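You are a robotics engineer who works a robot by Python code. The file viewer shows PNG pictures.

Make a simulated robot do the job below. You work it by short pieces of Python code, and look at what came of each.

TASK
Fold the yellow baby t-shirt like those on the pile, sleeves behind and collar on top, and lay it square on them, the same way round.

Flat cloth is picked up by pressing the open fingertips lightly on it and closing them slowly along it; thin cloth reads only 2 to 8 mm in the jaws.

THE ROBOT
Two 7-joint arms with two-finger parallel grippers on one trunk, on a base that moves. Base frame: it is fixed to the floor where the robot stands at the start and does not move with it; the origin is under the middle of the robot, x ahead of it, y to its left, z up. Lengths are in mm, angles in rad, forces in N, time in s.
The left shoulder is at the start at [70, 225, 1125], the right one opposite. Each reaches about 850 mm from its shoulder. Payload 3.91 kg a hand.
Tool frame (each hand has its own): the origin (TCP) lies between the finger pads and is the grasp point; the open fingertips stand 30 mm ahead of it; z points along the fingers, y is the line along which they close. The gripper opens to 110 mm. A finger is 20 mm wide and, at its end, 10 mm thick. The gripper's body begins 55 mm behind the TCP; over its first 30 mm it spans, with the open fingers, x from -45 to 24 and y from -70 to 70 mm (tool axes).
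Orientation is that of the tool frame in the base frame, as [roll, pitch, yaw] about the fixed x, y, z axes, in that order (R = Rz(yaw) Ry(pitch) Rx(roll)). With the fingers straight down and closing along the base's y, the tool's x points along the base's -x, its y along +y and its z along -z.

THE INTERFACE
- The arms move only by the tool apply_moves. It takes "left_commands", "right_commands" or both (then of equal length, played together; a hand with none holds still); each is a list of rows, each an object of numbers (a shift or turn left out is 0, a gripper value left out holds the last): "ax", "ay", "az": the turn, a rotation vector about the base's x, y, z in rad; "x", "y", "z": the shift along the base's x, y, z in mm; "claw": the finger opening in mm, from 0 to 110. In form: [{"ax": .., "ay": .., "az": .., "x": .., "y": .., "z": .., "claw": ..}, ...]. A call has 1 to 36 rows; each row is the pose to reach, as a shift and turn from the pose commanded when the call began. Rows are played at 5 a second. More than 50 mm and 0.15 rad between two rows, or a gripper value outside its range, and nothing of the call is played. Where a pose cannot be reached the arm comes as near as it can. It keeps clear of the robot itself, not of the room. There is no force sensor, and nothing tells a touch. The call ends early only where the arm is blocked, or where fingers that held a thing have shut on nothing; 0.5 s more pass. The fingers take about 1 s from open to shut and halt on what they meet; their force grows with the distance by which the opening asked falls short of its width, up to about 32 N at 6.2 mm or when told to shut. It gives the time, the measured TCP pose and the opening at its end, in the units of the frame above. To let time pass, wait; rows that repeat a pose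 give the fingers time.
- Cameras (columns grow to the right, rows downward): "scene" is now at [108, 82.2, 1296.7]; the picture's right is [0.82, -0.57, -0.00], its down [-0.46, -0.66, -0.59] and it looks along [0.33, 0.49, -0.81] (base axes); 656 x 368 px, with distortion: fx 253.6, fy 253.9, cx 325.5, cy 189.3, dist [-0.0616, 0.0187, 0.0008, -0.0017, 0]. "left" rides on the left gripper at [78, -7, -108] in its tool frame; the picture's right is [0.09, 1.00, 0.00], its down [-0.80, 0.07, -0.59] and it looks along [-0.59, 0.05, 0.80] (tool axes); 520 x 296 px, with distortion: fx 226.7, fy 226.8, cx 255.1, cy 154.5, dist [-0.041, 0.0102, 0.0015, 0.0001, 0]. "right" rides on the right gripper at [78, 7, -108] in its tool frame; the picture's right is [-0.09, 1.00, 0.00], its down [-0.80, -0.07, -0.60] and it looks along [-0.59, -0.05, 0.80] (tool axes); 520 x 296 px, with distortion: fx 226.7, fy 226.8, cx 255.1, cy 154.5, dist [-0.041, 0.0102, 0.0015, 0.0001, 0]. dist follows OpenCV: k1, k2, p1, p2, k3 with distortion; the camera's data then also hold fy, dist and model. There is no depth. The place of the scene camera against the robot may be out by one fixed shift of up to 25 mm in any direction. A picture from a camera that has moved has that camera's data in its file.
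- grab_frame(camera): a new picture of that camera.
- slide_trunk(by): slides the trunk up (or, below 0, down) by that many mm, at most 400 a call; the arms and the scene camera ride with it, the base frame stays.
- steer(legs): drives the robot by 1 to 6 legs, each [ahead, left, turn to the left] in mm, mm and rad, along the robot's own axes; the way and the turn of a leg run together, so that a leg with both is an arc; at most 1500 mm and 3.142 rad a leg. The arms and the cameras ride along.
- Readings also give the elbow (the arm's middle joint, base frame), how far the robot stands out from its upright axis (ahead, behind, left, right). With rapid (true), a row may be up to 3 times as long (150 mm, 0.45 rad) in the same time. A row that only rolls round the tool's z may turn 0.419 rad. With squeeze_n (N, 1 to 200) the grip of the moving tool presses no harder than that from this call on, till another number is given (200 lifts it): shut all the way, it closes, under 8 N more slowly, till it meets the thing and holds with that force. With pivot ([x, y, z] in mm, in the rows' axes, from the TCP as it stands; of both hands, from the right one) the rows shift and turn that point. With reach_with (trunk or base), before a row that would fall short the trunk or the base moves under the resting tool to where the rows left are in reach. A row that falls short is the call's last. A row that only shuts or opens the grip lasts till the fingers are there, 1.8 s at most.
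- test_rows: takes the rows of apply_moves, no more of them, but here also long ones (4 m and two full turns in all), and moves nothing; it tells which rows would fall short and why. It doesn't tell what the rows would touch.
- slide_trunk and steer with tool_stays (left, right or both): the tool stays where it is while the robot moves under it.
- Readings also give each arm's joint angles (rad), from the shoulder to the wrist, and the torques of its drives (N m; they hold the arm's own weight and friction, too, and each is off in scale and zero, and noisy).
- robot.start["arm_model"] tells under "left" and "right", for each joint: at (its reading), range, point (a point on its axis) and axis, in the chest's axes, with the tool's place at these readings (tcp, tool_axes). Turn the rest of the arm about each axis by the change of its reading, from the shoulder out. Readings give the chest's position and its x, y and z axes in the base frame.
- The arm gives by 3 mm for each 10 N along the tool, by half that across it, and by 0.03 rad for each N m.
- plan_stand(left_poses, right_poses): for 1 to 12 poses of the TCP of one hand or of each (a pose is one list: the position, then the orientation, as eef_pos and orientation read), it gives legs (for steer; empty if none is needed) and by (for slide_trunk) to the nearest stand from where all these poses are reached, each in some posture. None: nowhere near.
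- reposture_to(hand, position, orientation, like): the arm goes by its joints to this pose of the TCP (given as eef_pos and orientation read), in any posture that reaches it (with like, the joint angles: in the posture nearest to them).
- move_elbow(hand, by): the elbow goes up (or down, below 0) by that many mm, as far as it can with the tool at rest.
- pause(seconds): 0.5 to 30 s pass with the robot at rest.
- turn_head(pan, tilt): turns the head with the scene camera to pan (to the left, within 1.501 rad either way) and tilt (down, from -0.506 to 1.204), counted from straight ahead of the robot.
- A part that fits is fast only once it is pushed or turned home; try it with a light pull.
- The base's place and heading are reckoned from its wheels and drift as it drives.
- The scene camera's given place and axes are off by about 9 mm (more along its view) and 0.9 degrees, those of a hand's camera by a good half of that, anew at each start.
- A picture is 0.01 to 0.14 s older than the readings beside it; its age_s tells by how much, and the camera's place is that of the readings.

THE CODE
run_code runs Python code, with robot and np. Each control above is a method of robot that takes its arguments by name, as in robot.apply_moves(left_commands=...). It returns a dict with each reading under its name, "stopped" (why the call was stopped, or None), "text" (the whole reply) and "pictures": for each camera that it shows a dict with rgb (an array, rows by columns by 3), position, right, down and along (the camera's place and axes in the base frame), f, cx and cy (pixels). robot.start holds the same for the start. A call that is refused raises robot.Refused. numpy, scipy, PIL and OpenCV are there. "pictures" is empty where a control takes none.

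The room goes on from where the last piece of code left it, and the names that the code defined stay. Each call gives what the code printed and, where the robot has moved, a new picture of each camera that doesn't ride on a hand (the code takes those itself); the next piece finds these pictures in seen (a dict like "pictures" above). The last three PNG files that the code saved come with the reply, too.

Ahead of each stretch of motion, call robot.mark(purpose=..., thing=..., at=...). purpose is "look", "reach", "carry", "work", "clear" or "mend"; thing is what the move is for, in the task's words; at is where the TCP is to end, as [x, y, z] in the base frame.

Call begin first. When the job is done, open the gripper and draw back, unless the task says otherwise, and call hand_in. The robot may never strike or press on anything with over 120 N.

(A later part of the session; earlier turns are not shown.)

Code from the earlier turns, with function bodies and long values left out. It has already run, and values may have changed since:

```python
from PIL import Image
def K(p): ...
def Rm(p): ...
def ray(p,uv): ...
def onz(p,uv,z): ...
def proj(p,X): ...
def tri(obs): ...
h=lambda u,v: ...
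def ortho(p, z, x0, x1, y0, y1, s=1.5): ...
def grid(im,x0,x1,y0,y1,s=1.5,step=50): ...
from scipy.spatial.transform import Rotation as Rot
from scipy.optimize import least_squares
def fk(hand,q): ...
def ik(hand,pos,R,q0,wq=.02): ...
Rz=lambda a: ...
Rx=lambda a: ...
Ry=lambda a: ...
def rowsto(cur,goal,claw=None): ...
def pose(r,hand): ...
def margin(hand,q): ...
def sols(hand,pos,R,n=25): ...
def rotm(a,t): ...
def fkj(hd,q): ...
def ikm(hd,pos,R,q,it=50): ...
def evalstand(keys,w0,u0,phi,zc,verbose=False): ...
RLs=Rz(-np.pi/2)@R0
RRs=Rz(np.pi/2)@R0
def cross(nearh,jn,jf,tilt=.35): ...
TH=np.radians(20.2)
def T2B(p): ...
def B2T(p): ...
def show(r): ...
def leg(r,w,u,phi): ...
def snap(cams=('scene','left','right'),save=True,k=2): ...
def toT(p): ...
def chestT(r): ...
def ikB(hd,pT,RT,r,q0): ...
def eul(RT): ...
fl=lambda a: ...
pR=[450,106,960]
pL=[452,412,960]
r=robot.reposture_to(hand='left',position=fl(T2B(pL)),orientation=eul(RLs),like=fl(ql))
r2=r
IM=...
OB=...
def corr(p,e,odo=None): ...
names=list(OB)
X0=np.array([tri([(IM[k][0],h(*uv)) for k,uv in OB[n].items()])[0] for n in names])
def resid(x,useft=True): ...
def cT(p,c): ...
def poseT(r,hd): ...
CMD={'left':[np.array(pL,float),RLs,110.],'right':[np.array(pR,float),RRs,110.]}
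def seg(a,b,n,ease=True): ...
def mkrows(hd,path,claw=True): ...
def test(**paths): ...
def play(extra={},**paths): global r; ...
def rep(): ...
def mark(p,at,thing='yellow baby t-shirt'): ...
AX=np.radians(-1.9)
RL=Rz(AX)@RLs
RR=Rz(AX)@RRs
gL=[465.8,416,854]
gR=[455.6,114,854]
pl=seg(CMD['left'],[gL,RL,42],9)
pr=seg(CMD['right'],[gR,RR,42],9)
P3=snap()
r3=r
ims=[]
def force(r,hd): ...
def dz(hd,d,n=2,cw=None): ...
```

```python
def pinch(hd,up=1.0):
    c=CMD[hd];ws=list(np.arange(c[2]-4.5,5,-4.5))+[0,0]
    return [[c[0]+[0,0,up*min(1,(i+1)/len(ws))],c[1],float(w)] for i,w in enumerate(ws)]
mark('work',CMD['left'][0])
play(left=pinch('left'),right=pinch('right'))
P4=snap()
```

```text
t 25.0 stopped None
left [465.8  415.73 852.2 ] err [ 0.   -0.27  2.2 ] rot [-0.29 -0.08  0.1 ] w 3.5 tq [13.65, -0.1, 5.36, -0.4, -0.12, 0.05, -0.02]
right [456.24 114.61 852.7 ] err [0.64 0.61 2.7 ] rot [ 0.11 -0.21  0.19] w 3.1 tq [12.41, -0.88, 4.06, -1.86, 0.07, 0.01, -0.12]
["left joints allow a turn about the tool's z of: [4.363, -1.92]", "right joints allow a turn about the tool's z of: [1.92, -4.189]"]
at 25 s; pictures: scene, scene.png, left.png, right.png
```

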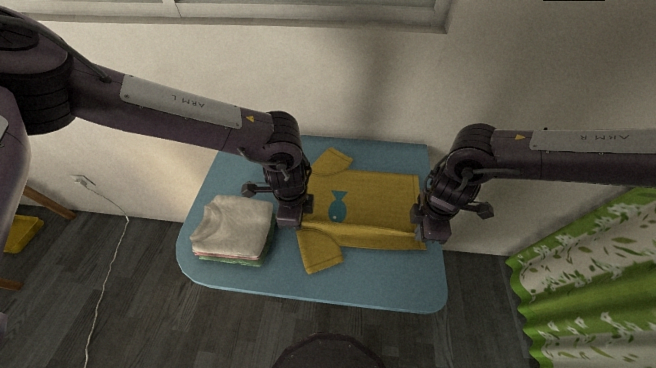

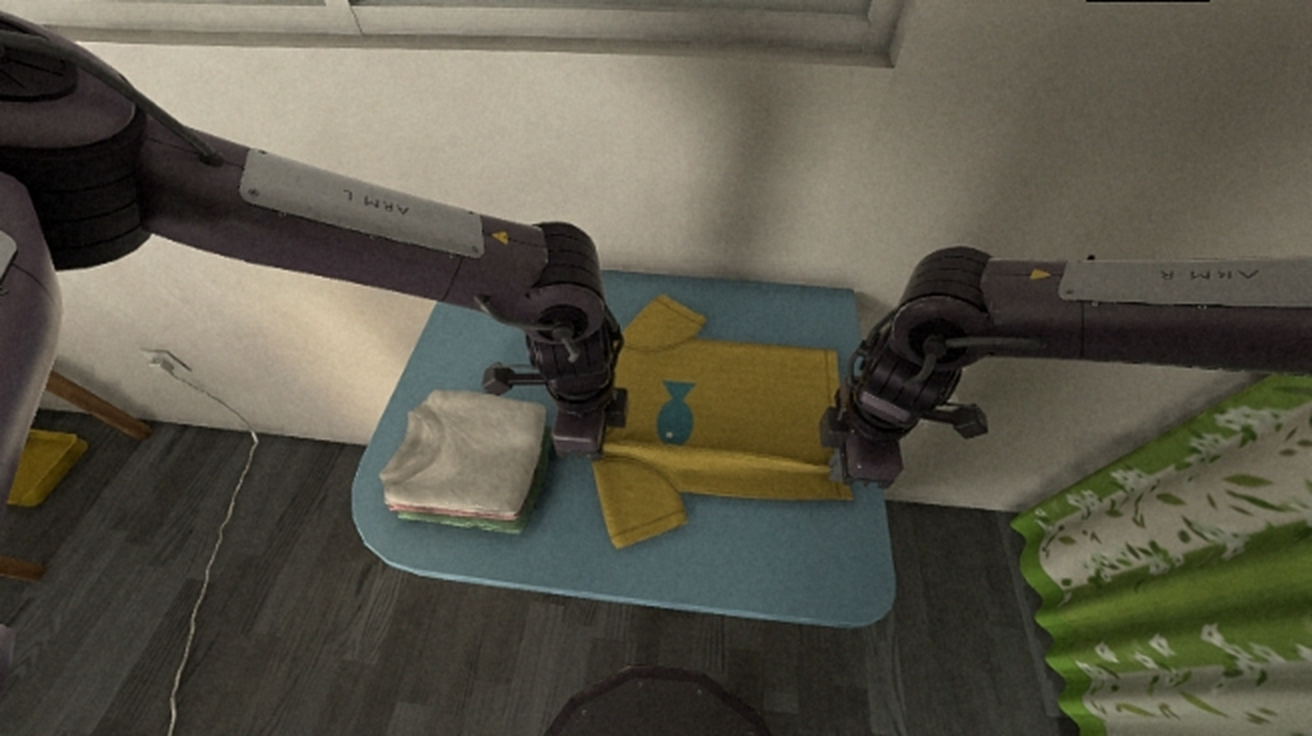

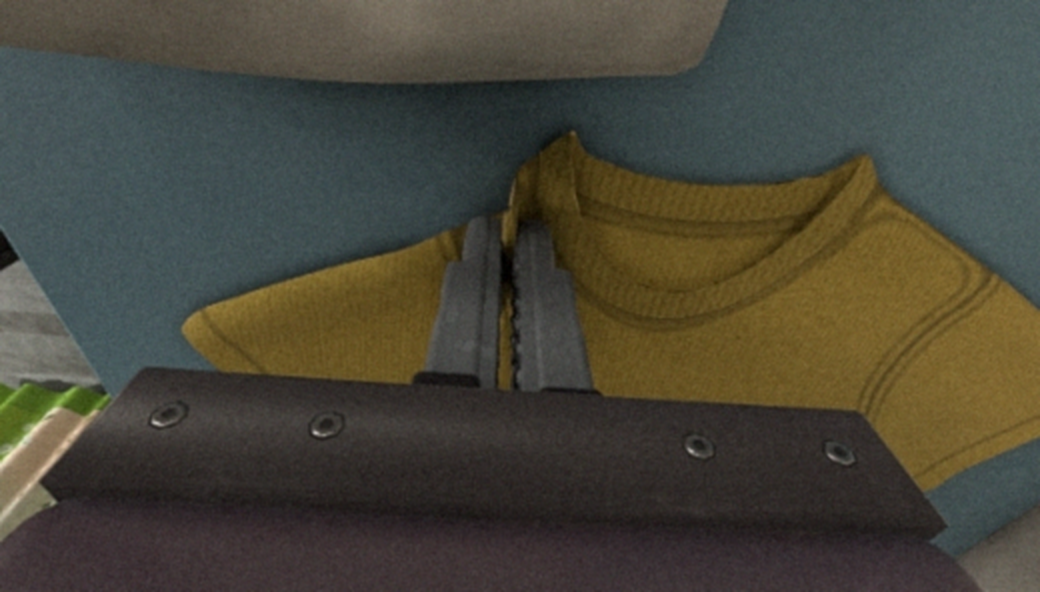

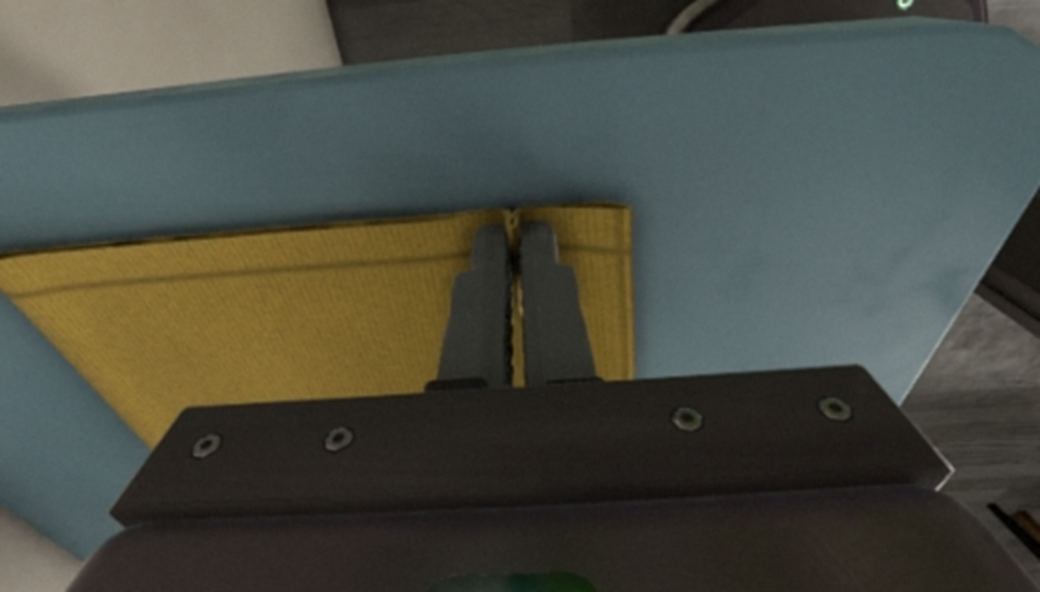

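```python
VW=Rz(AX)@np.array([1.,0,0]);VU=Rz(AX)@np.array([0,1.,0]);ZT=822.
def tipPose(tip,R,cw=0):  # pose from the fingertip position
    return [np.array(tip,float)-R[:,2]*30,R,cw]
def tiltw(a): return Rot.from_rotvec(-VU*a).as_matrix()  # a>0: fingers point toward +w
print(tiltw(.5)@RL[:,2])
base1={'left':np.array([465.8,416,ZT]),'right':np.array([455.6,114,ZT])};RH={'left':RL,'right':RR}
def sidepath(base,pts):
    return {hd:[tipPose(base[hd]+VW*d+[0,0,z],tiltw(a)@RH[hd]) for d,z,a in pts] for hd in base}
n=13;pts=[]
for i in range(1,n+1):
    s=i/n;s=s*s*(3-2*s);pts.append((112*s**1.5,152*s,0))
pp=sidepath(base1,pts);test(**pp)
mark('work',pp['left'][-1][0])
play(**pp)
P5=snap()
```

```text
[ 0.48 -0.02 -0.88]
every row is in reach
t 28.0 stopped None
left [ 578.    411.96 1004.  ] err [ 0.26 -0.33 -0.  ] rot [-0.23  0.1  -0.01] w 3.5 tq [18.99, 0.75, 6.72, -3.28, -0.03, -0.2, 0.06]
right [ 567.69  110.26 1004.3 ] err [ 0.15 -0.03  0.3 ] rot [0.12 0.02 0.19] w 3.1 tq [16.92, -1.79, 6.01, -4.92, 0.22, -0.12, -0.17]
["left joints allow a turn about the tool's z of: [4.189, -2.094]", "right joints allow a turn about the tool's z of: [2.094, -4.189]"]
at 29 s; pictures: scene, scene.png, left.png, right.png
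```

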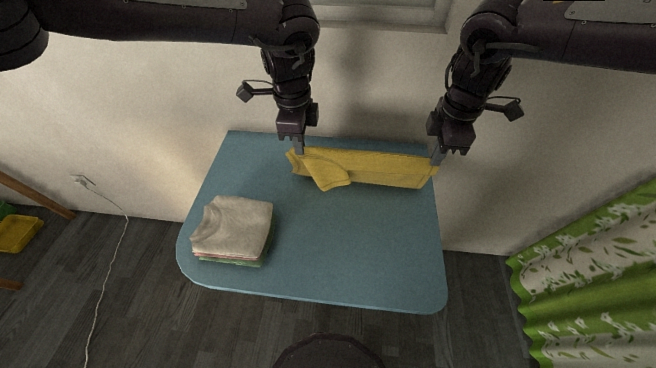

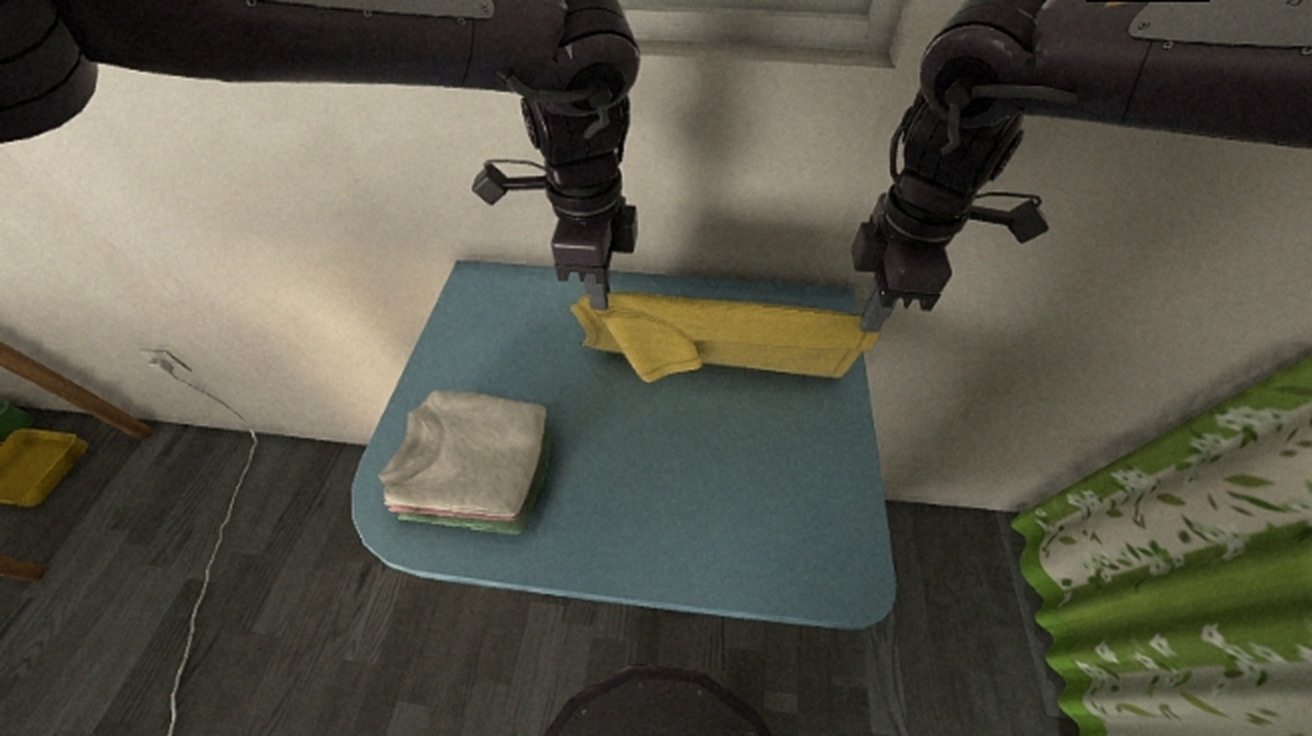

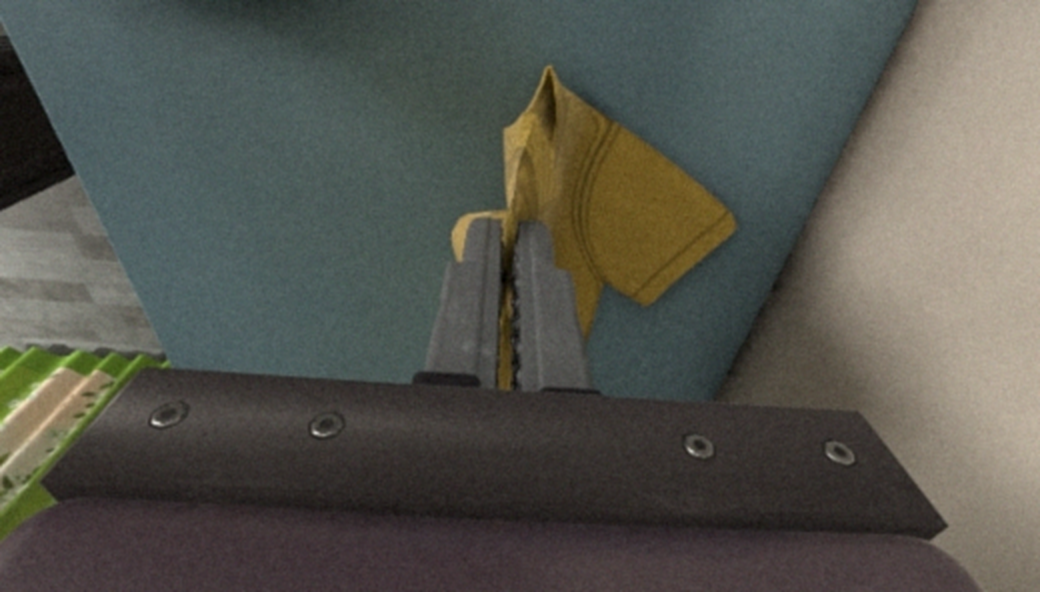

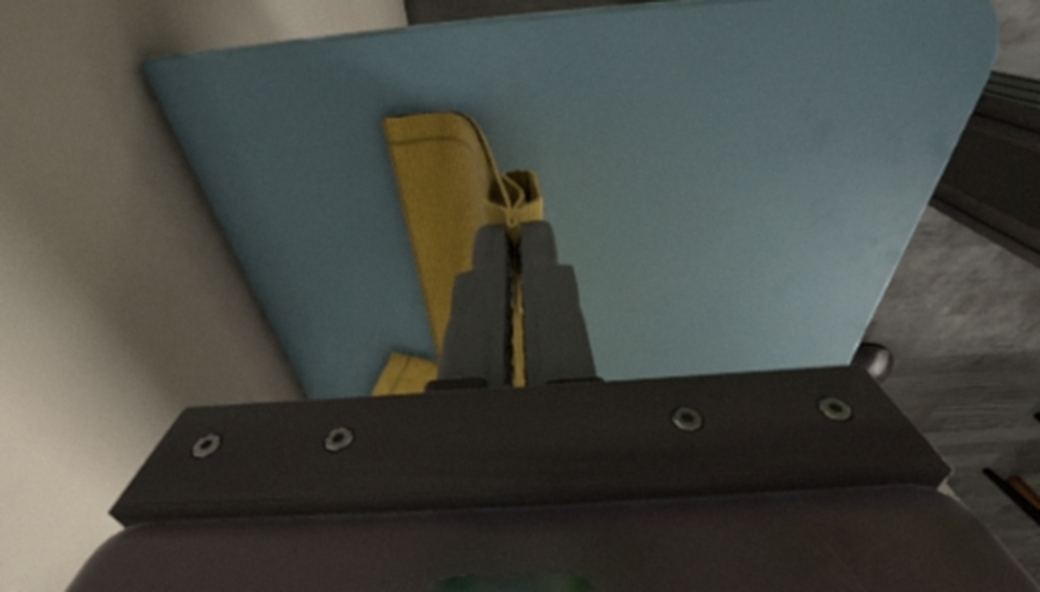

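```python
def zoom(p,box,k=6,g=1.4): 
    im=Image.fromarray(p['rgb']).crop(box);return np.clip(np.array(im.resize((im.width*k,im.height*k),Image.BICUBIC))*g,0,255).astype('u1')
a=np.hstack([zoom(P5['right'],(200,45,300,135),7),zoom(P5['left'],(210,40,310,130),7)]);b=zoom(P5['scene'],(270,130,470,205),7)
Image.fromarray(np.vstack([a,b])).save('z.png')
print(tri([(cT(P5['scene'],'scene'),h(648,381)),(cT(P5['left'],'left'),h(453,235))]))
```

```text
(array([547.66, 352.9 , 860.97]), [np.float64(0.7111260700195706), np.float64(0.7111260700196069)])
at 29 s; pictures: z.png
```

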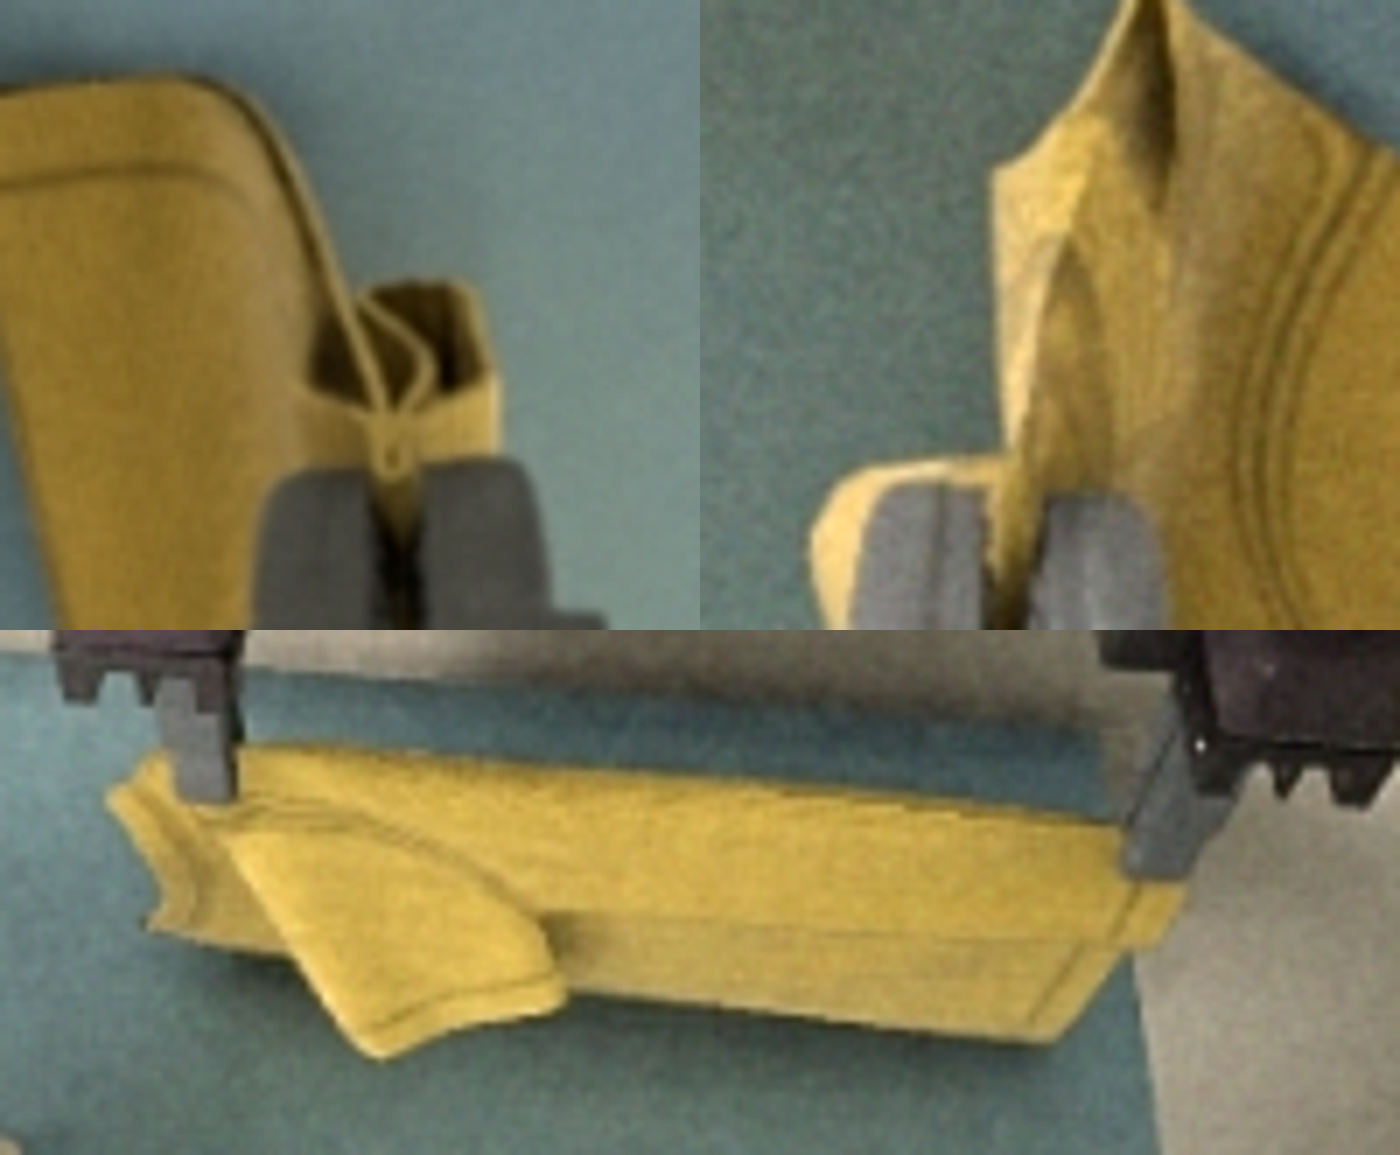

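```python
from scipy.interpolate import PchipInterpolator
def smooth(keys,n,ease=True):
    k=np.array(keys,float);d=np.r_[0,np.cumsum(np.linalg.norm(np.diff(k*([1,1,90] if k.shape[1]==3 else 1),axis=0),axis=1))]
    s=np.arange(1,n+1)/n
    if ease:s=.5*s+.5*s*s*(3-2*s)
    return PchipInterpolator(d/d[-1],k)(s)
pts=smooth([(112,152,0),(108,120,.3),(65,98,.45),(15,52,.55)],14)
pp=sidepath(base1,pts)
p2=sidepath(base1,smooth([(15,52,.55),(-15,28,.65),(-45,9,.72)],7))
t=test(**{hd:pp[hd]+p2[hd] for hd in pp})
if 'every row' in t:
    mark('work',p2['left'][-1][0])
    play(**pp)
    P6=snap()
```

```text
every row is in reach
t 31.8 stopped None
left [464.29 415.97 899.5 ] err [-0.83 -0.06 -0.08] rot [0.   0.02 0.1 ] w 3.5 tq [13.91, -0.1, 6.43, 0.44, 0.1, -0.75, -0.03]
right [454.62 113.4  899.4 ] err [-0.3  -0.63 -0.18] rot [ 0.12  0.19 -0.09] w 3.1 tq [11.67, -1.65, 5.6, -0.61, 0.43, -0.69, -0.1]
["left joints allow a turn about the tool's z of: [4.538, -1.745]", "right joints allow a turn about the tool's z of: [1.92, -4.363]"]
at 32 s; pictures: scene, scene.png, left.png, right.png
```

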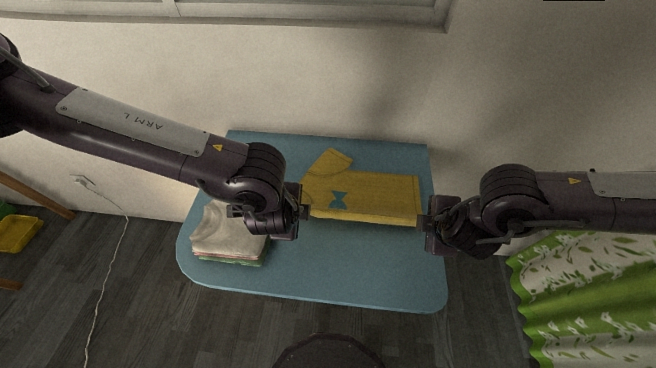

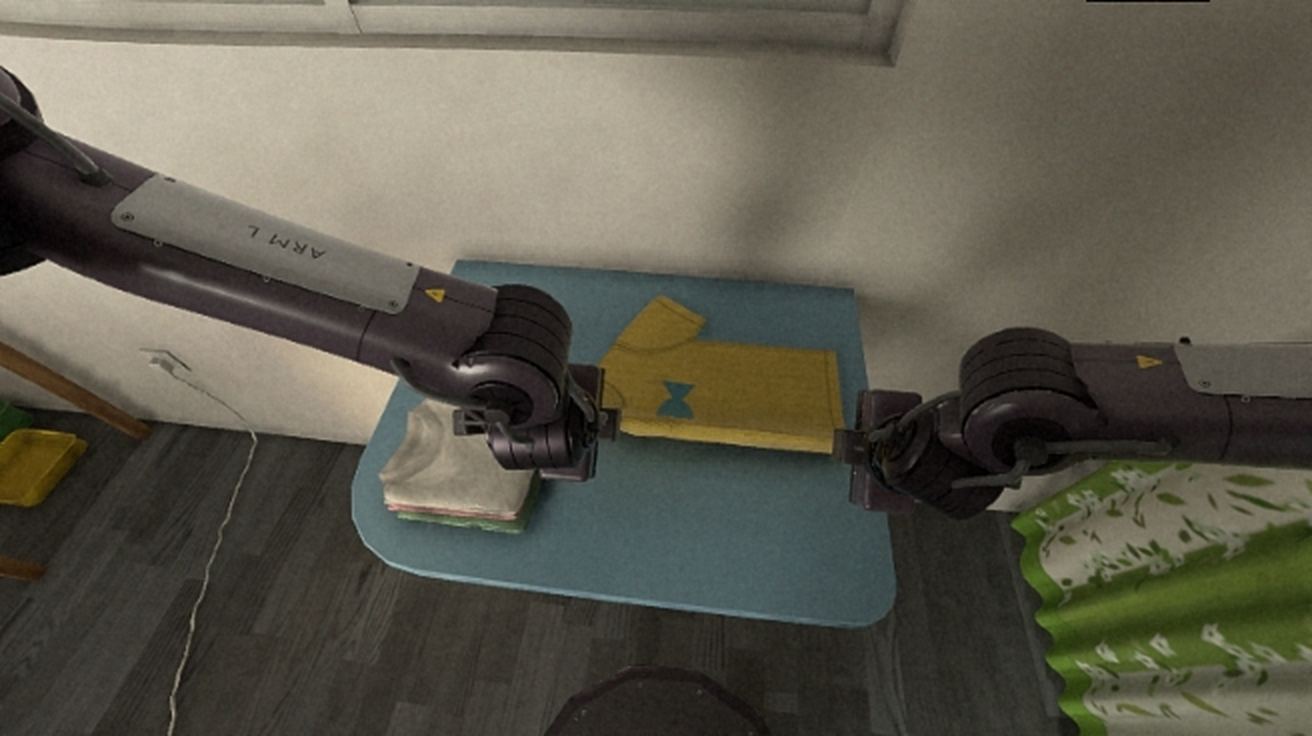

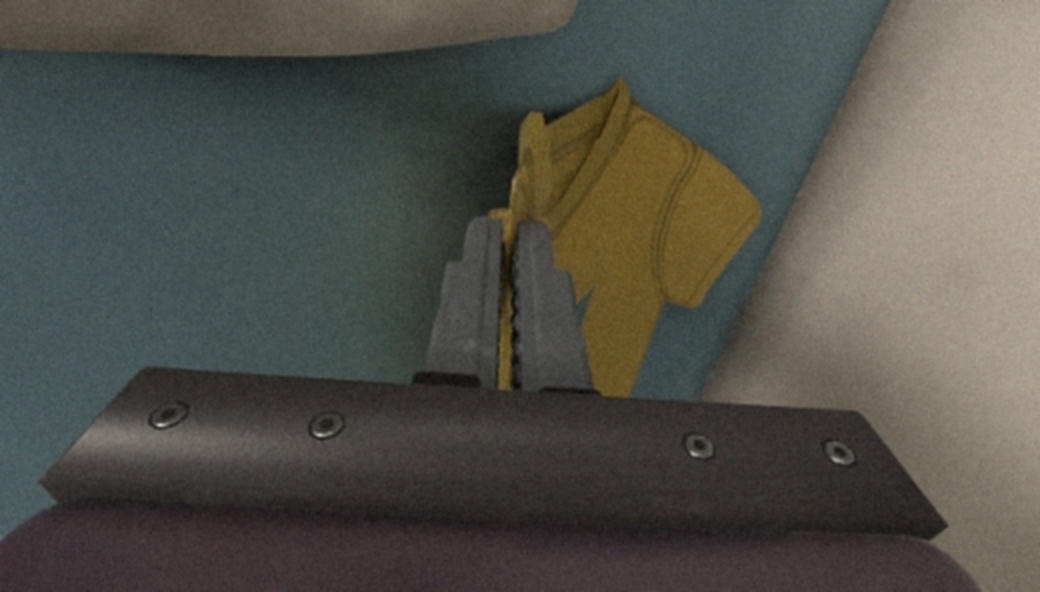

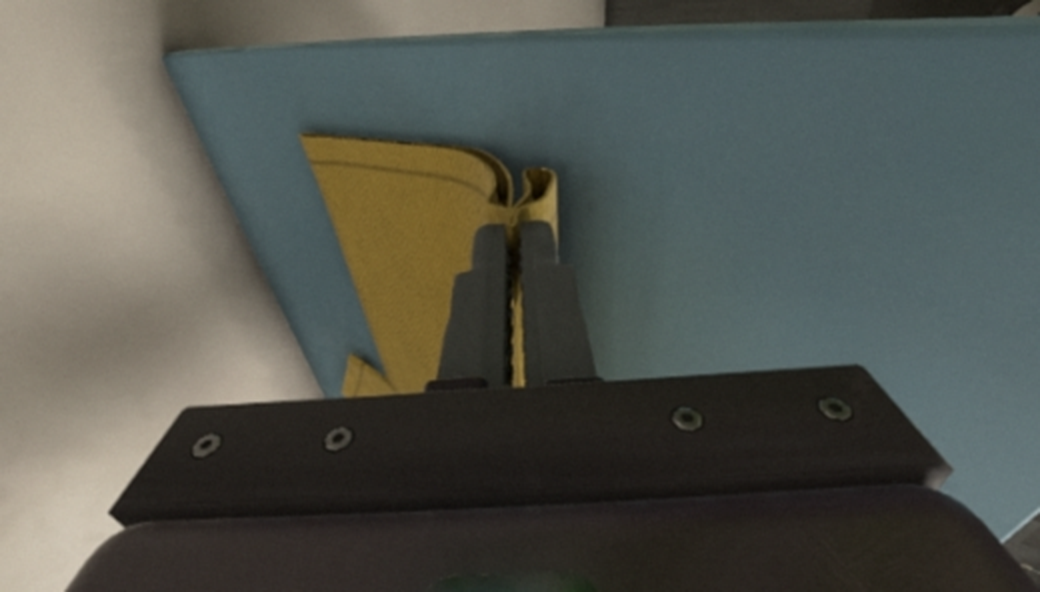

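```python
p2=sidepath(base1,smooth([(15,52,.55),(-2,33,.62),(-25,19,.68),(-48,10,.72)],9))
play(**p2)
P7=snap()
```

```text
t 34.3 stopped None
left [398.04 418.07 854.3 ] err [-0.01 -0.18 -0.25] rot [ 0.18  0.13 -0.01] w 3.5 tq [12.48, 0.18, 5.58, 3.24, -0.07, -0.7, -0.01]
right [388.21 116.52 854.4 ] err [ 0.36  0.27 -0.15] rot [ 0.12  0.13 -0.09] w 3.1 tq [8.85, 0.2, 3.58, 2.62, 1.05, -0.4, -0.09]
["left joints allow a turn about the tool's z of: [5.061, -5.061]", "right joints allow a turn about the tool's z of: [4.887, -3.491]"]
at 34 s; pictures: scene, scene.png, left.png, right.png
```

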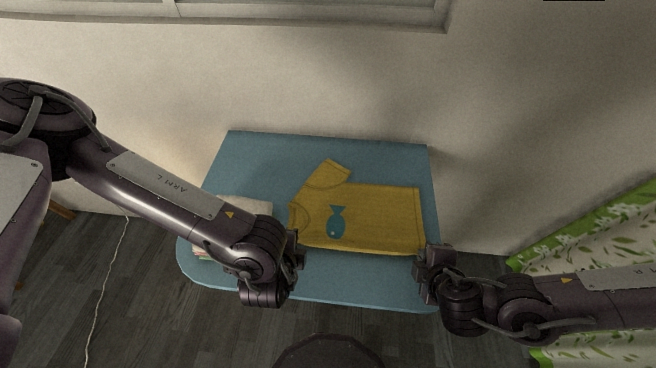

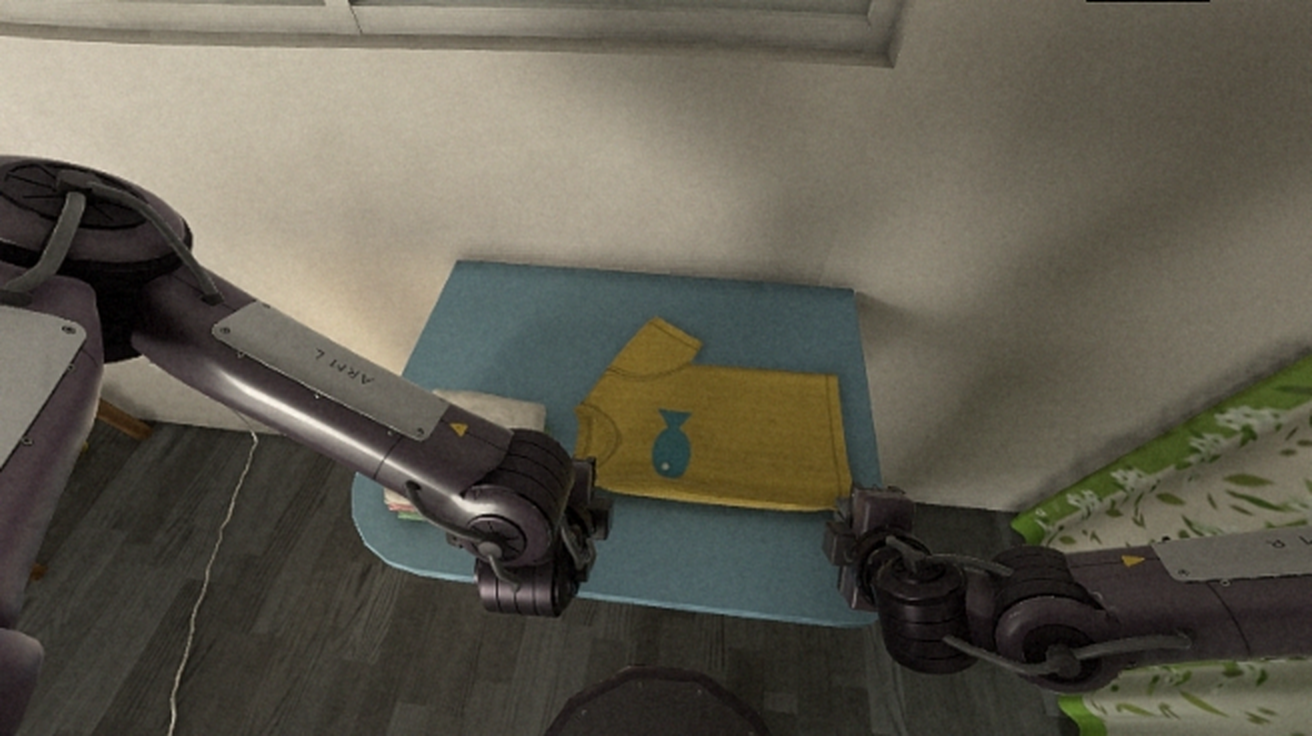

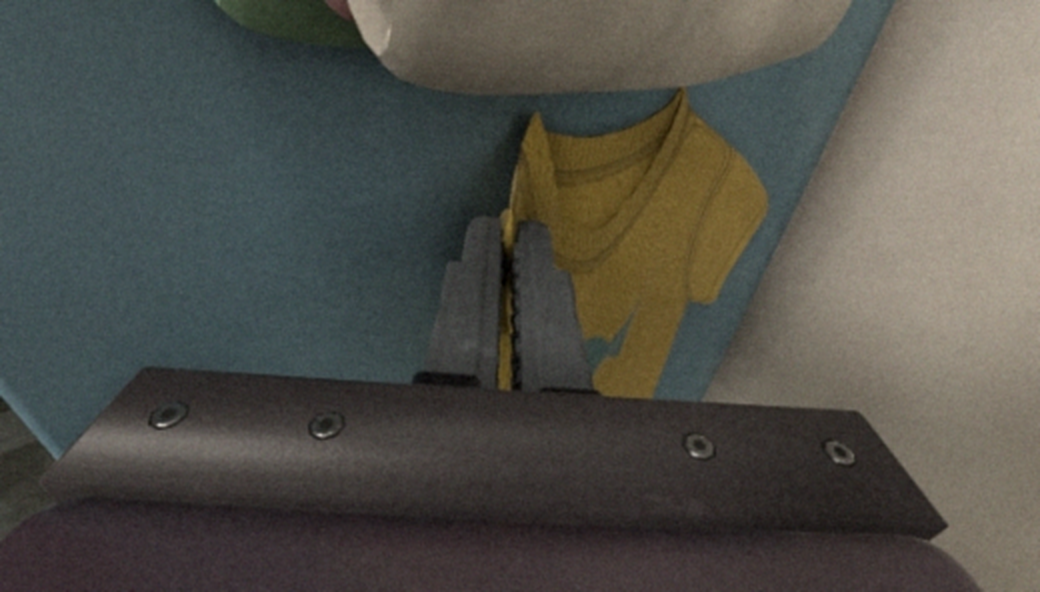

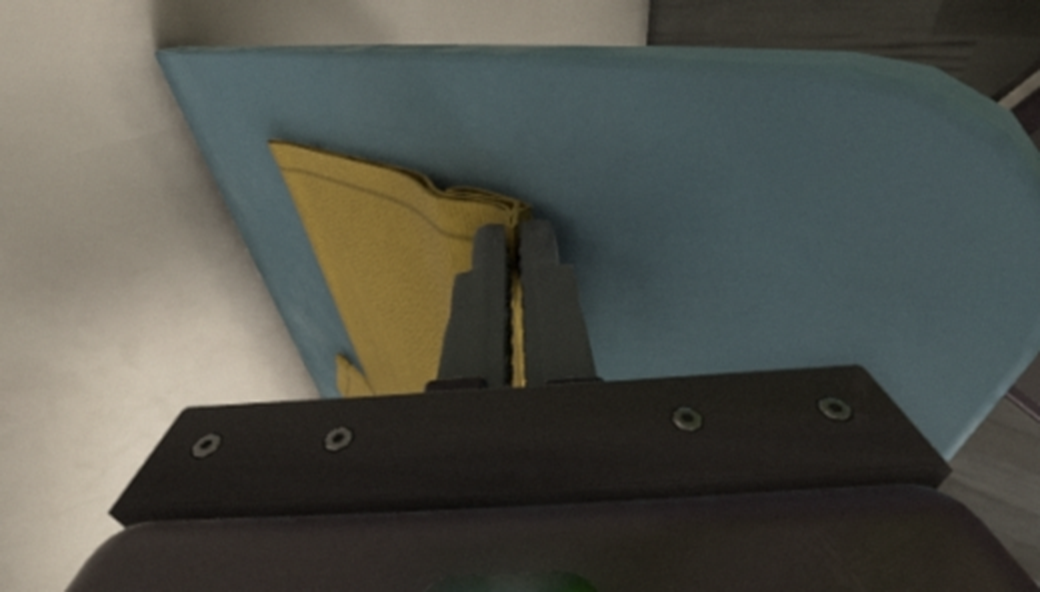

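```python
def release(hd,op=20,back=34):
    p,R,_=CMD[hd];y=R[:,1]*np.sign(R[2,1]);zt=R[:,2]
    a=[[p+y*(op-3)/4,R,op/2+1],[p+y*(op-3)/2,R,op],[p+y*(op-3)/2,R,op]]
    b=[[p+y*(op-3)/2-zt*back*s,R,op] for s in(.2,.55,1)]
    return a+b
def bez(a,mid,b,n):
    out=[];rv=Rot.from_matrix(b[1]@a[1].T).as_rotvec()
    for i in range(1,n+1):
        s=i/n;s=.4*s+.6*s*s*(3-2*s)
        out.append([(1-s)**2*np.array(a[0])+2*s*(1-s)*np.array(mid)+s*s*np.array(b[0]),Rot.from_rotvec(rv*s).as_matrix()@a[1],a[2]+(b[2]-a[2])*s])
    return out
pp={}
for hd in CMD:
    a=release(hd);g=base1[hd]+VW*(152-66)+[0,0,30+65]
    pp[hd]=a+bez(a[-1],a[-1][0]+[10,0,70],[g,RH[hd],42],9)
t=test(**pp)
if 'every row' in t:
    mark('clear',pp['left'][5][0]);play(**{hd:pp[hd][:6] for hd in pp})
    mark('reach',pp['left'][-1][0]);play(**{hd:pp[hd][6:] for hd in pp})
    P8=snap(save=False)
    def tops(Pn,z=826,B=(300,720,50,520),s=1.7):
        ims=[grid(ortho(cT(Pn[c],c),z,*B,s=s),*B,s=s) for c in['scene','left','right']]
        ims[1][:,ims[1].shape[1]*5//9:]=ims[2][:,ims[1].shape[1]*5//9:]
        Image.fromarray(np.hstack(ims[:2])).save('o.png')
    def hands(Pn): Image.fromarray(np.vstack([zoom(Pn[c],(0,0,520,210),2,1.2) for c in['left','right']])).save('hands.png')
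    tops(P8);hands(P8)
```

```text
every row is in reach
t 36.1 stopped None
left [382.82 418.98 885.5 ] err [ 0.78  0.2  -0.22] rot [ 0.24  0.24 -0.01] w 20.7 tq [11.02, -0.55, 5.76, 3.28, -0.2, -0.76, 0.04]
right [373.08 116.23 885.8 ] err [ 1.24 -0.55  0.08] rot [ 0.12  0.25 -0.09] w 20.3 tq [8.39, -0.33, 2.85, 3.29, 1.27, -0.28, -0.14]
["left joints allow a turn about the tool's z of: [5.236, -4.887]", "right joints allow a turn about the tool's z of: [4.538, -3.316]"]
t 39.1 stopped None
left [551.8  412.86 916.8 ] err [ 0.05 -0.29 -0.2 ] rot [ 0.    0.09 -0.13] w 42.5 tq [18.64, 0.42, 8.16, -0.84, 0.07, -0.1, 0.04]
right [541.69 111.41 917.1 ] err [0.13 0.26 0.1 ] rot [0.12 0.09 0.08] w 41.0 tq [17.04, -0.18, 6.78, -2.12, 0.13, -0.19, -0.11]
["left joints allow a turn about the tool's z of: [4.363, -2.094]", "right joints allow a turn about the tool's z of: [2.094, -4.189]"]
at 39 s; pictures: scene, o.png, hands.png
```

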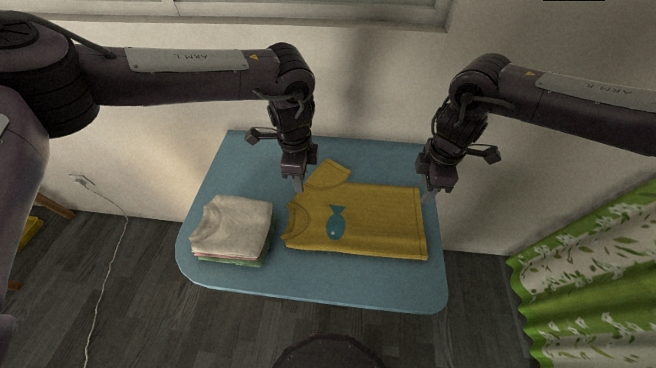

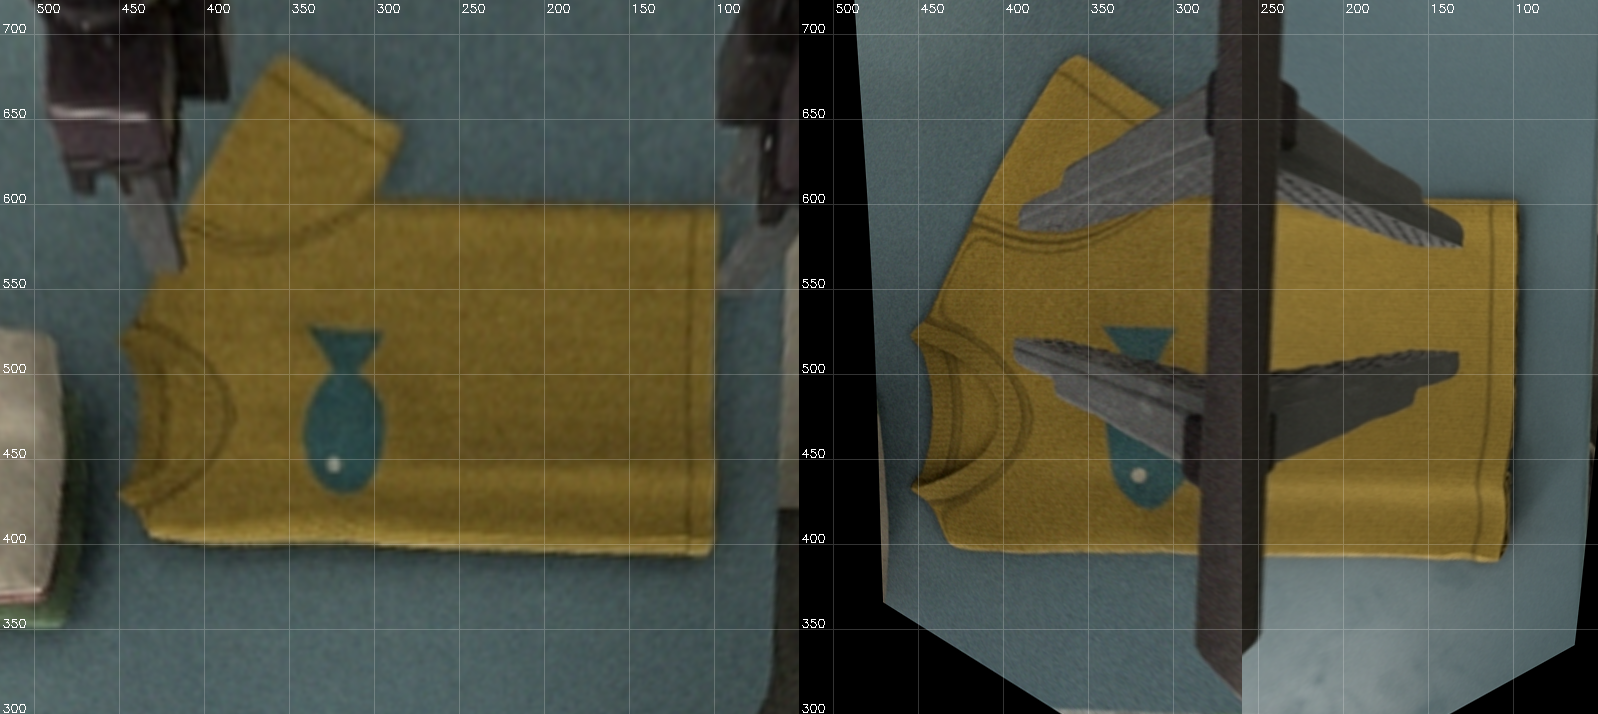

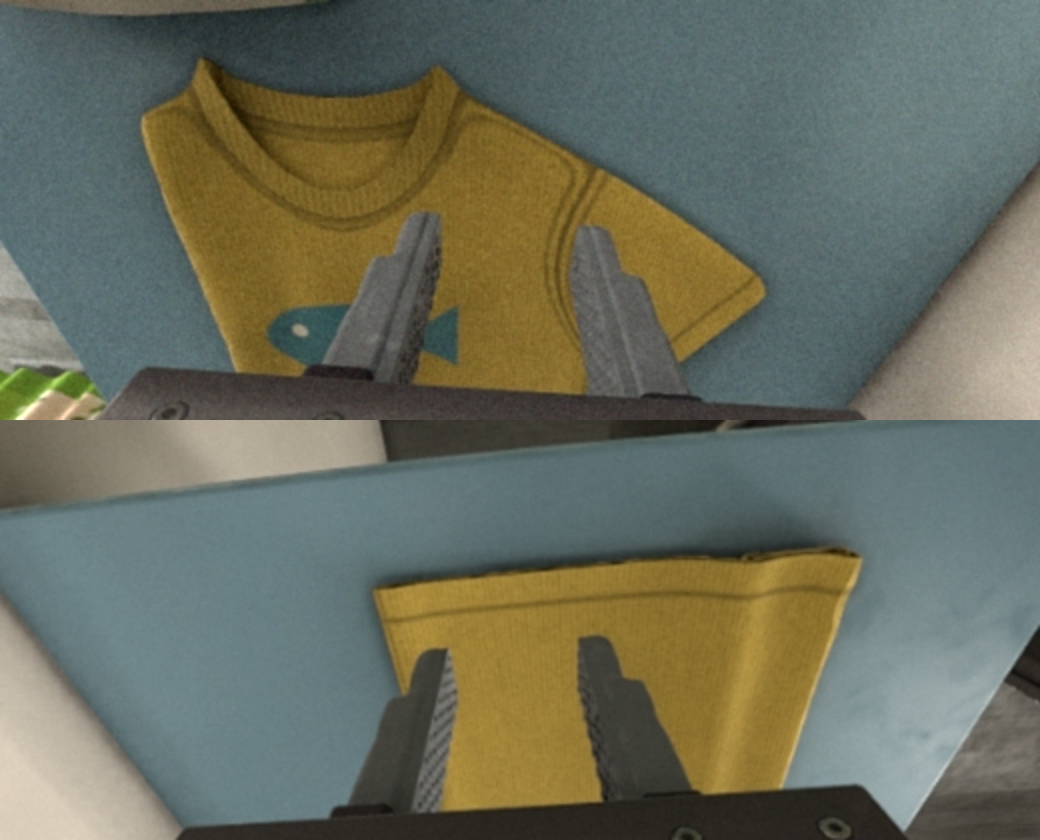

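```python
base2={'left':np.array([551.8,419,ZT]),'right':np.array([543,114,ZT])}
mark('reach',base2['left']+[0,0,30])
play(**{hd:seg(CMD[hd],[base2[hd]+[0,0,27.3],RH[hd],42],7,'out') for hd in CMD})
ok=all(1.2<poseT(r,hd)[0][2]-CMD[hd][0][2]<5 for hd in CMD)
if ok:
    mark('work',CMD['left'][0]);play(left=pinch('left'),right=pinch('right'))
P9=snap(save=False);hands(P9)
```

```text
t 41.3 stopped None
left [552.08 418.83 852.1 ] err [ 0.28 -0.17  2.8 ] rot [-0.17  0.03 -0.13] w 41.7 tq [15.87, -0.59, 5.41, -0.45, -0.17, -0.09, -0.02]
right [542.94 113.93 852.6 ] err [-0.06 -0.07  3.3 ] rot [-0.   -0.09  0.08] w 41.0 tq [14.8, -0.48, 4.51, -2.23, 0.48, -0.29, -0.11]
["left joints allow a turn about the tool's z of: [4.189, -2.269]", "right joints allow a turn about the tool's z of: [2.269, -4.189]"]
t 45.9 stopped None
left [551.89 418.9  852.3 ] err [ 0.09 -0.1   2.  ] rot [-0.11  0.1  -0.13] w 4.7 tq [16.69, 0.2, 6.23, -0.17, -0.17, -0.11, -0.01]
right [543.54 114.99 852.7 ] err [0.54 0.99 2.4 ] rot [ 0.11 -0.21 -0.21] w 3.5 tq [14.38, 0.21, 4.33, -1.96, 0.16, -0.12, -0.15]
["left joints allow a turn about the tool's z of: [4.189, -2.269]", "right joints allow a turn about the tool's z of: [2.269, -4.189]"]
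at 46 s; pictures: scene, hands.png
```

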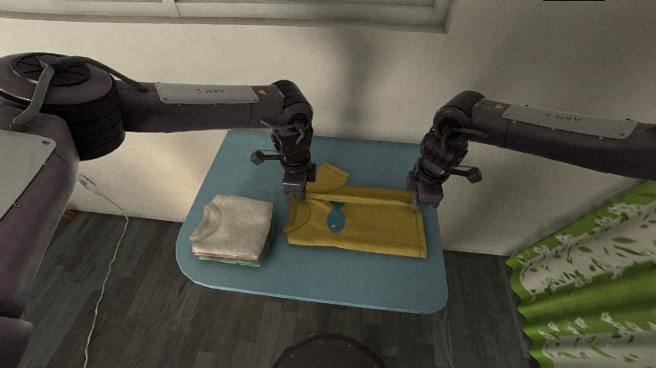

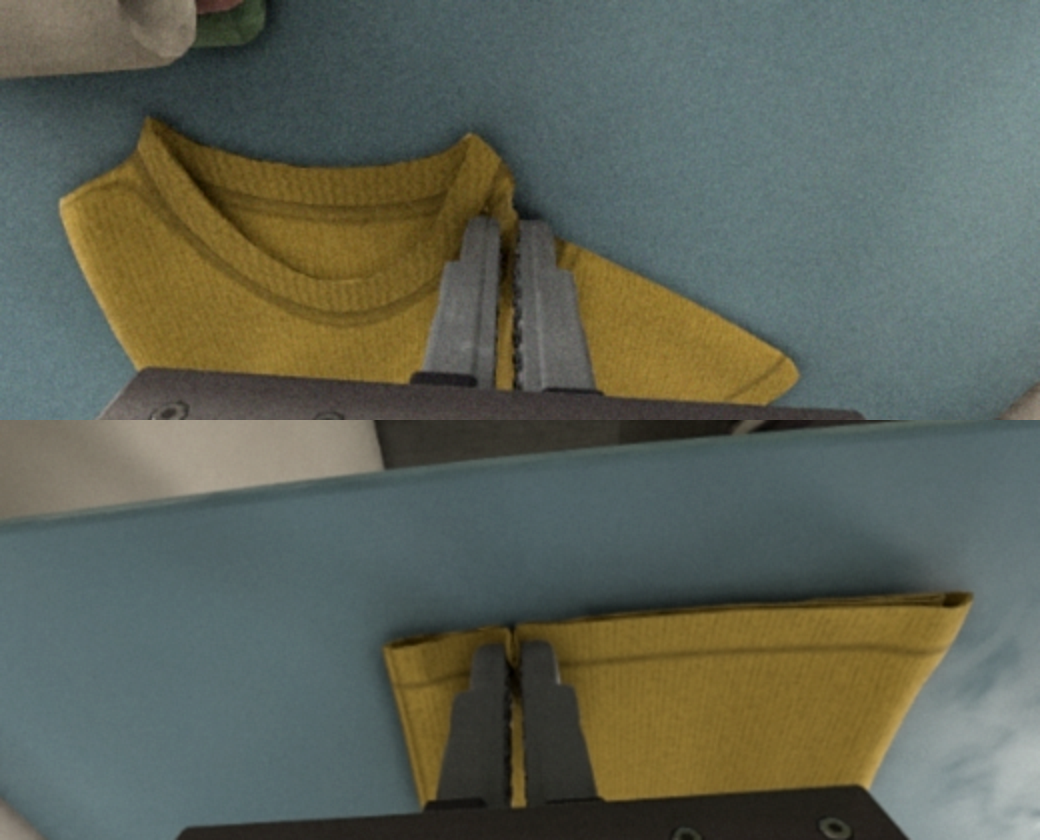

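```python
tops(P9,z=829)
Image.fromarray(np.vstack([zoom(P8['right'],(270,50,500,110),6),zoom(P9['right'],(270,70,500,130),6)])).save('z.png')
for Pn,a,b,c in[(P8,(143,118),(861,137),(203,57)),(P9,(61,201),(972,173),(149,116))]:
    print(onz(cT(Pn['left'],'left'),h(*a),830),onz(cT(Pn['right'],'right'),h(*b),830),onz(cT(Pn['left'],'left'),h(*c),830))
```

```text
[403.89 432.31 830.  ] [393.6  106.94 830.  ] [436.11 455.18 830.  ]
[419.36 431.74 830.  ] [406.45 101.7  830.  ] [456.36 456.9  830.  ]
at 46 s; pictures: o.png, z.png
```

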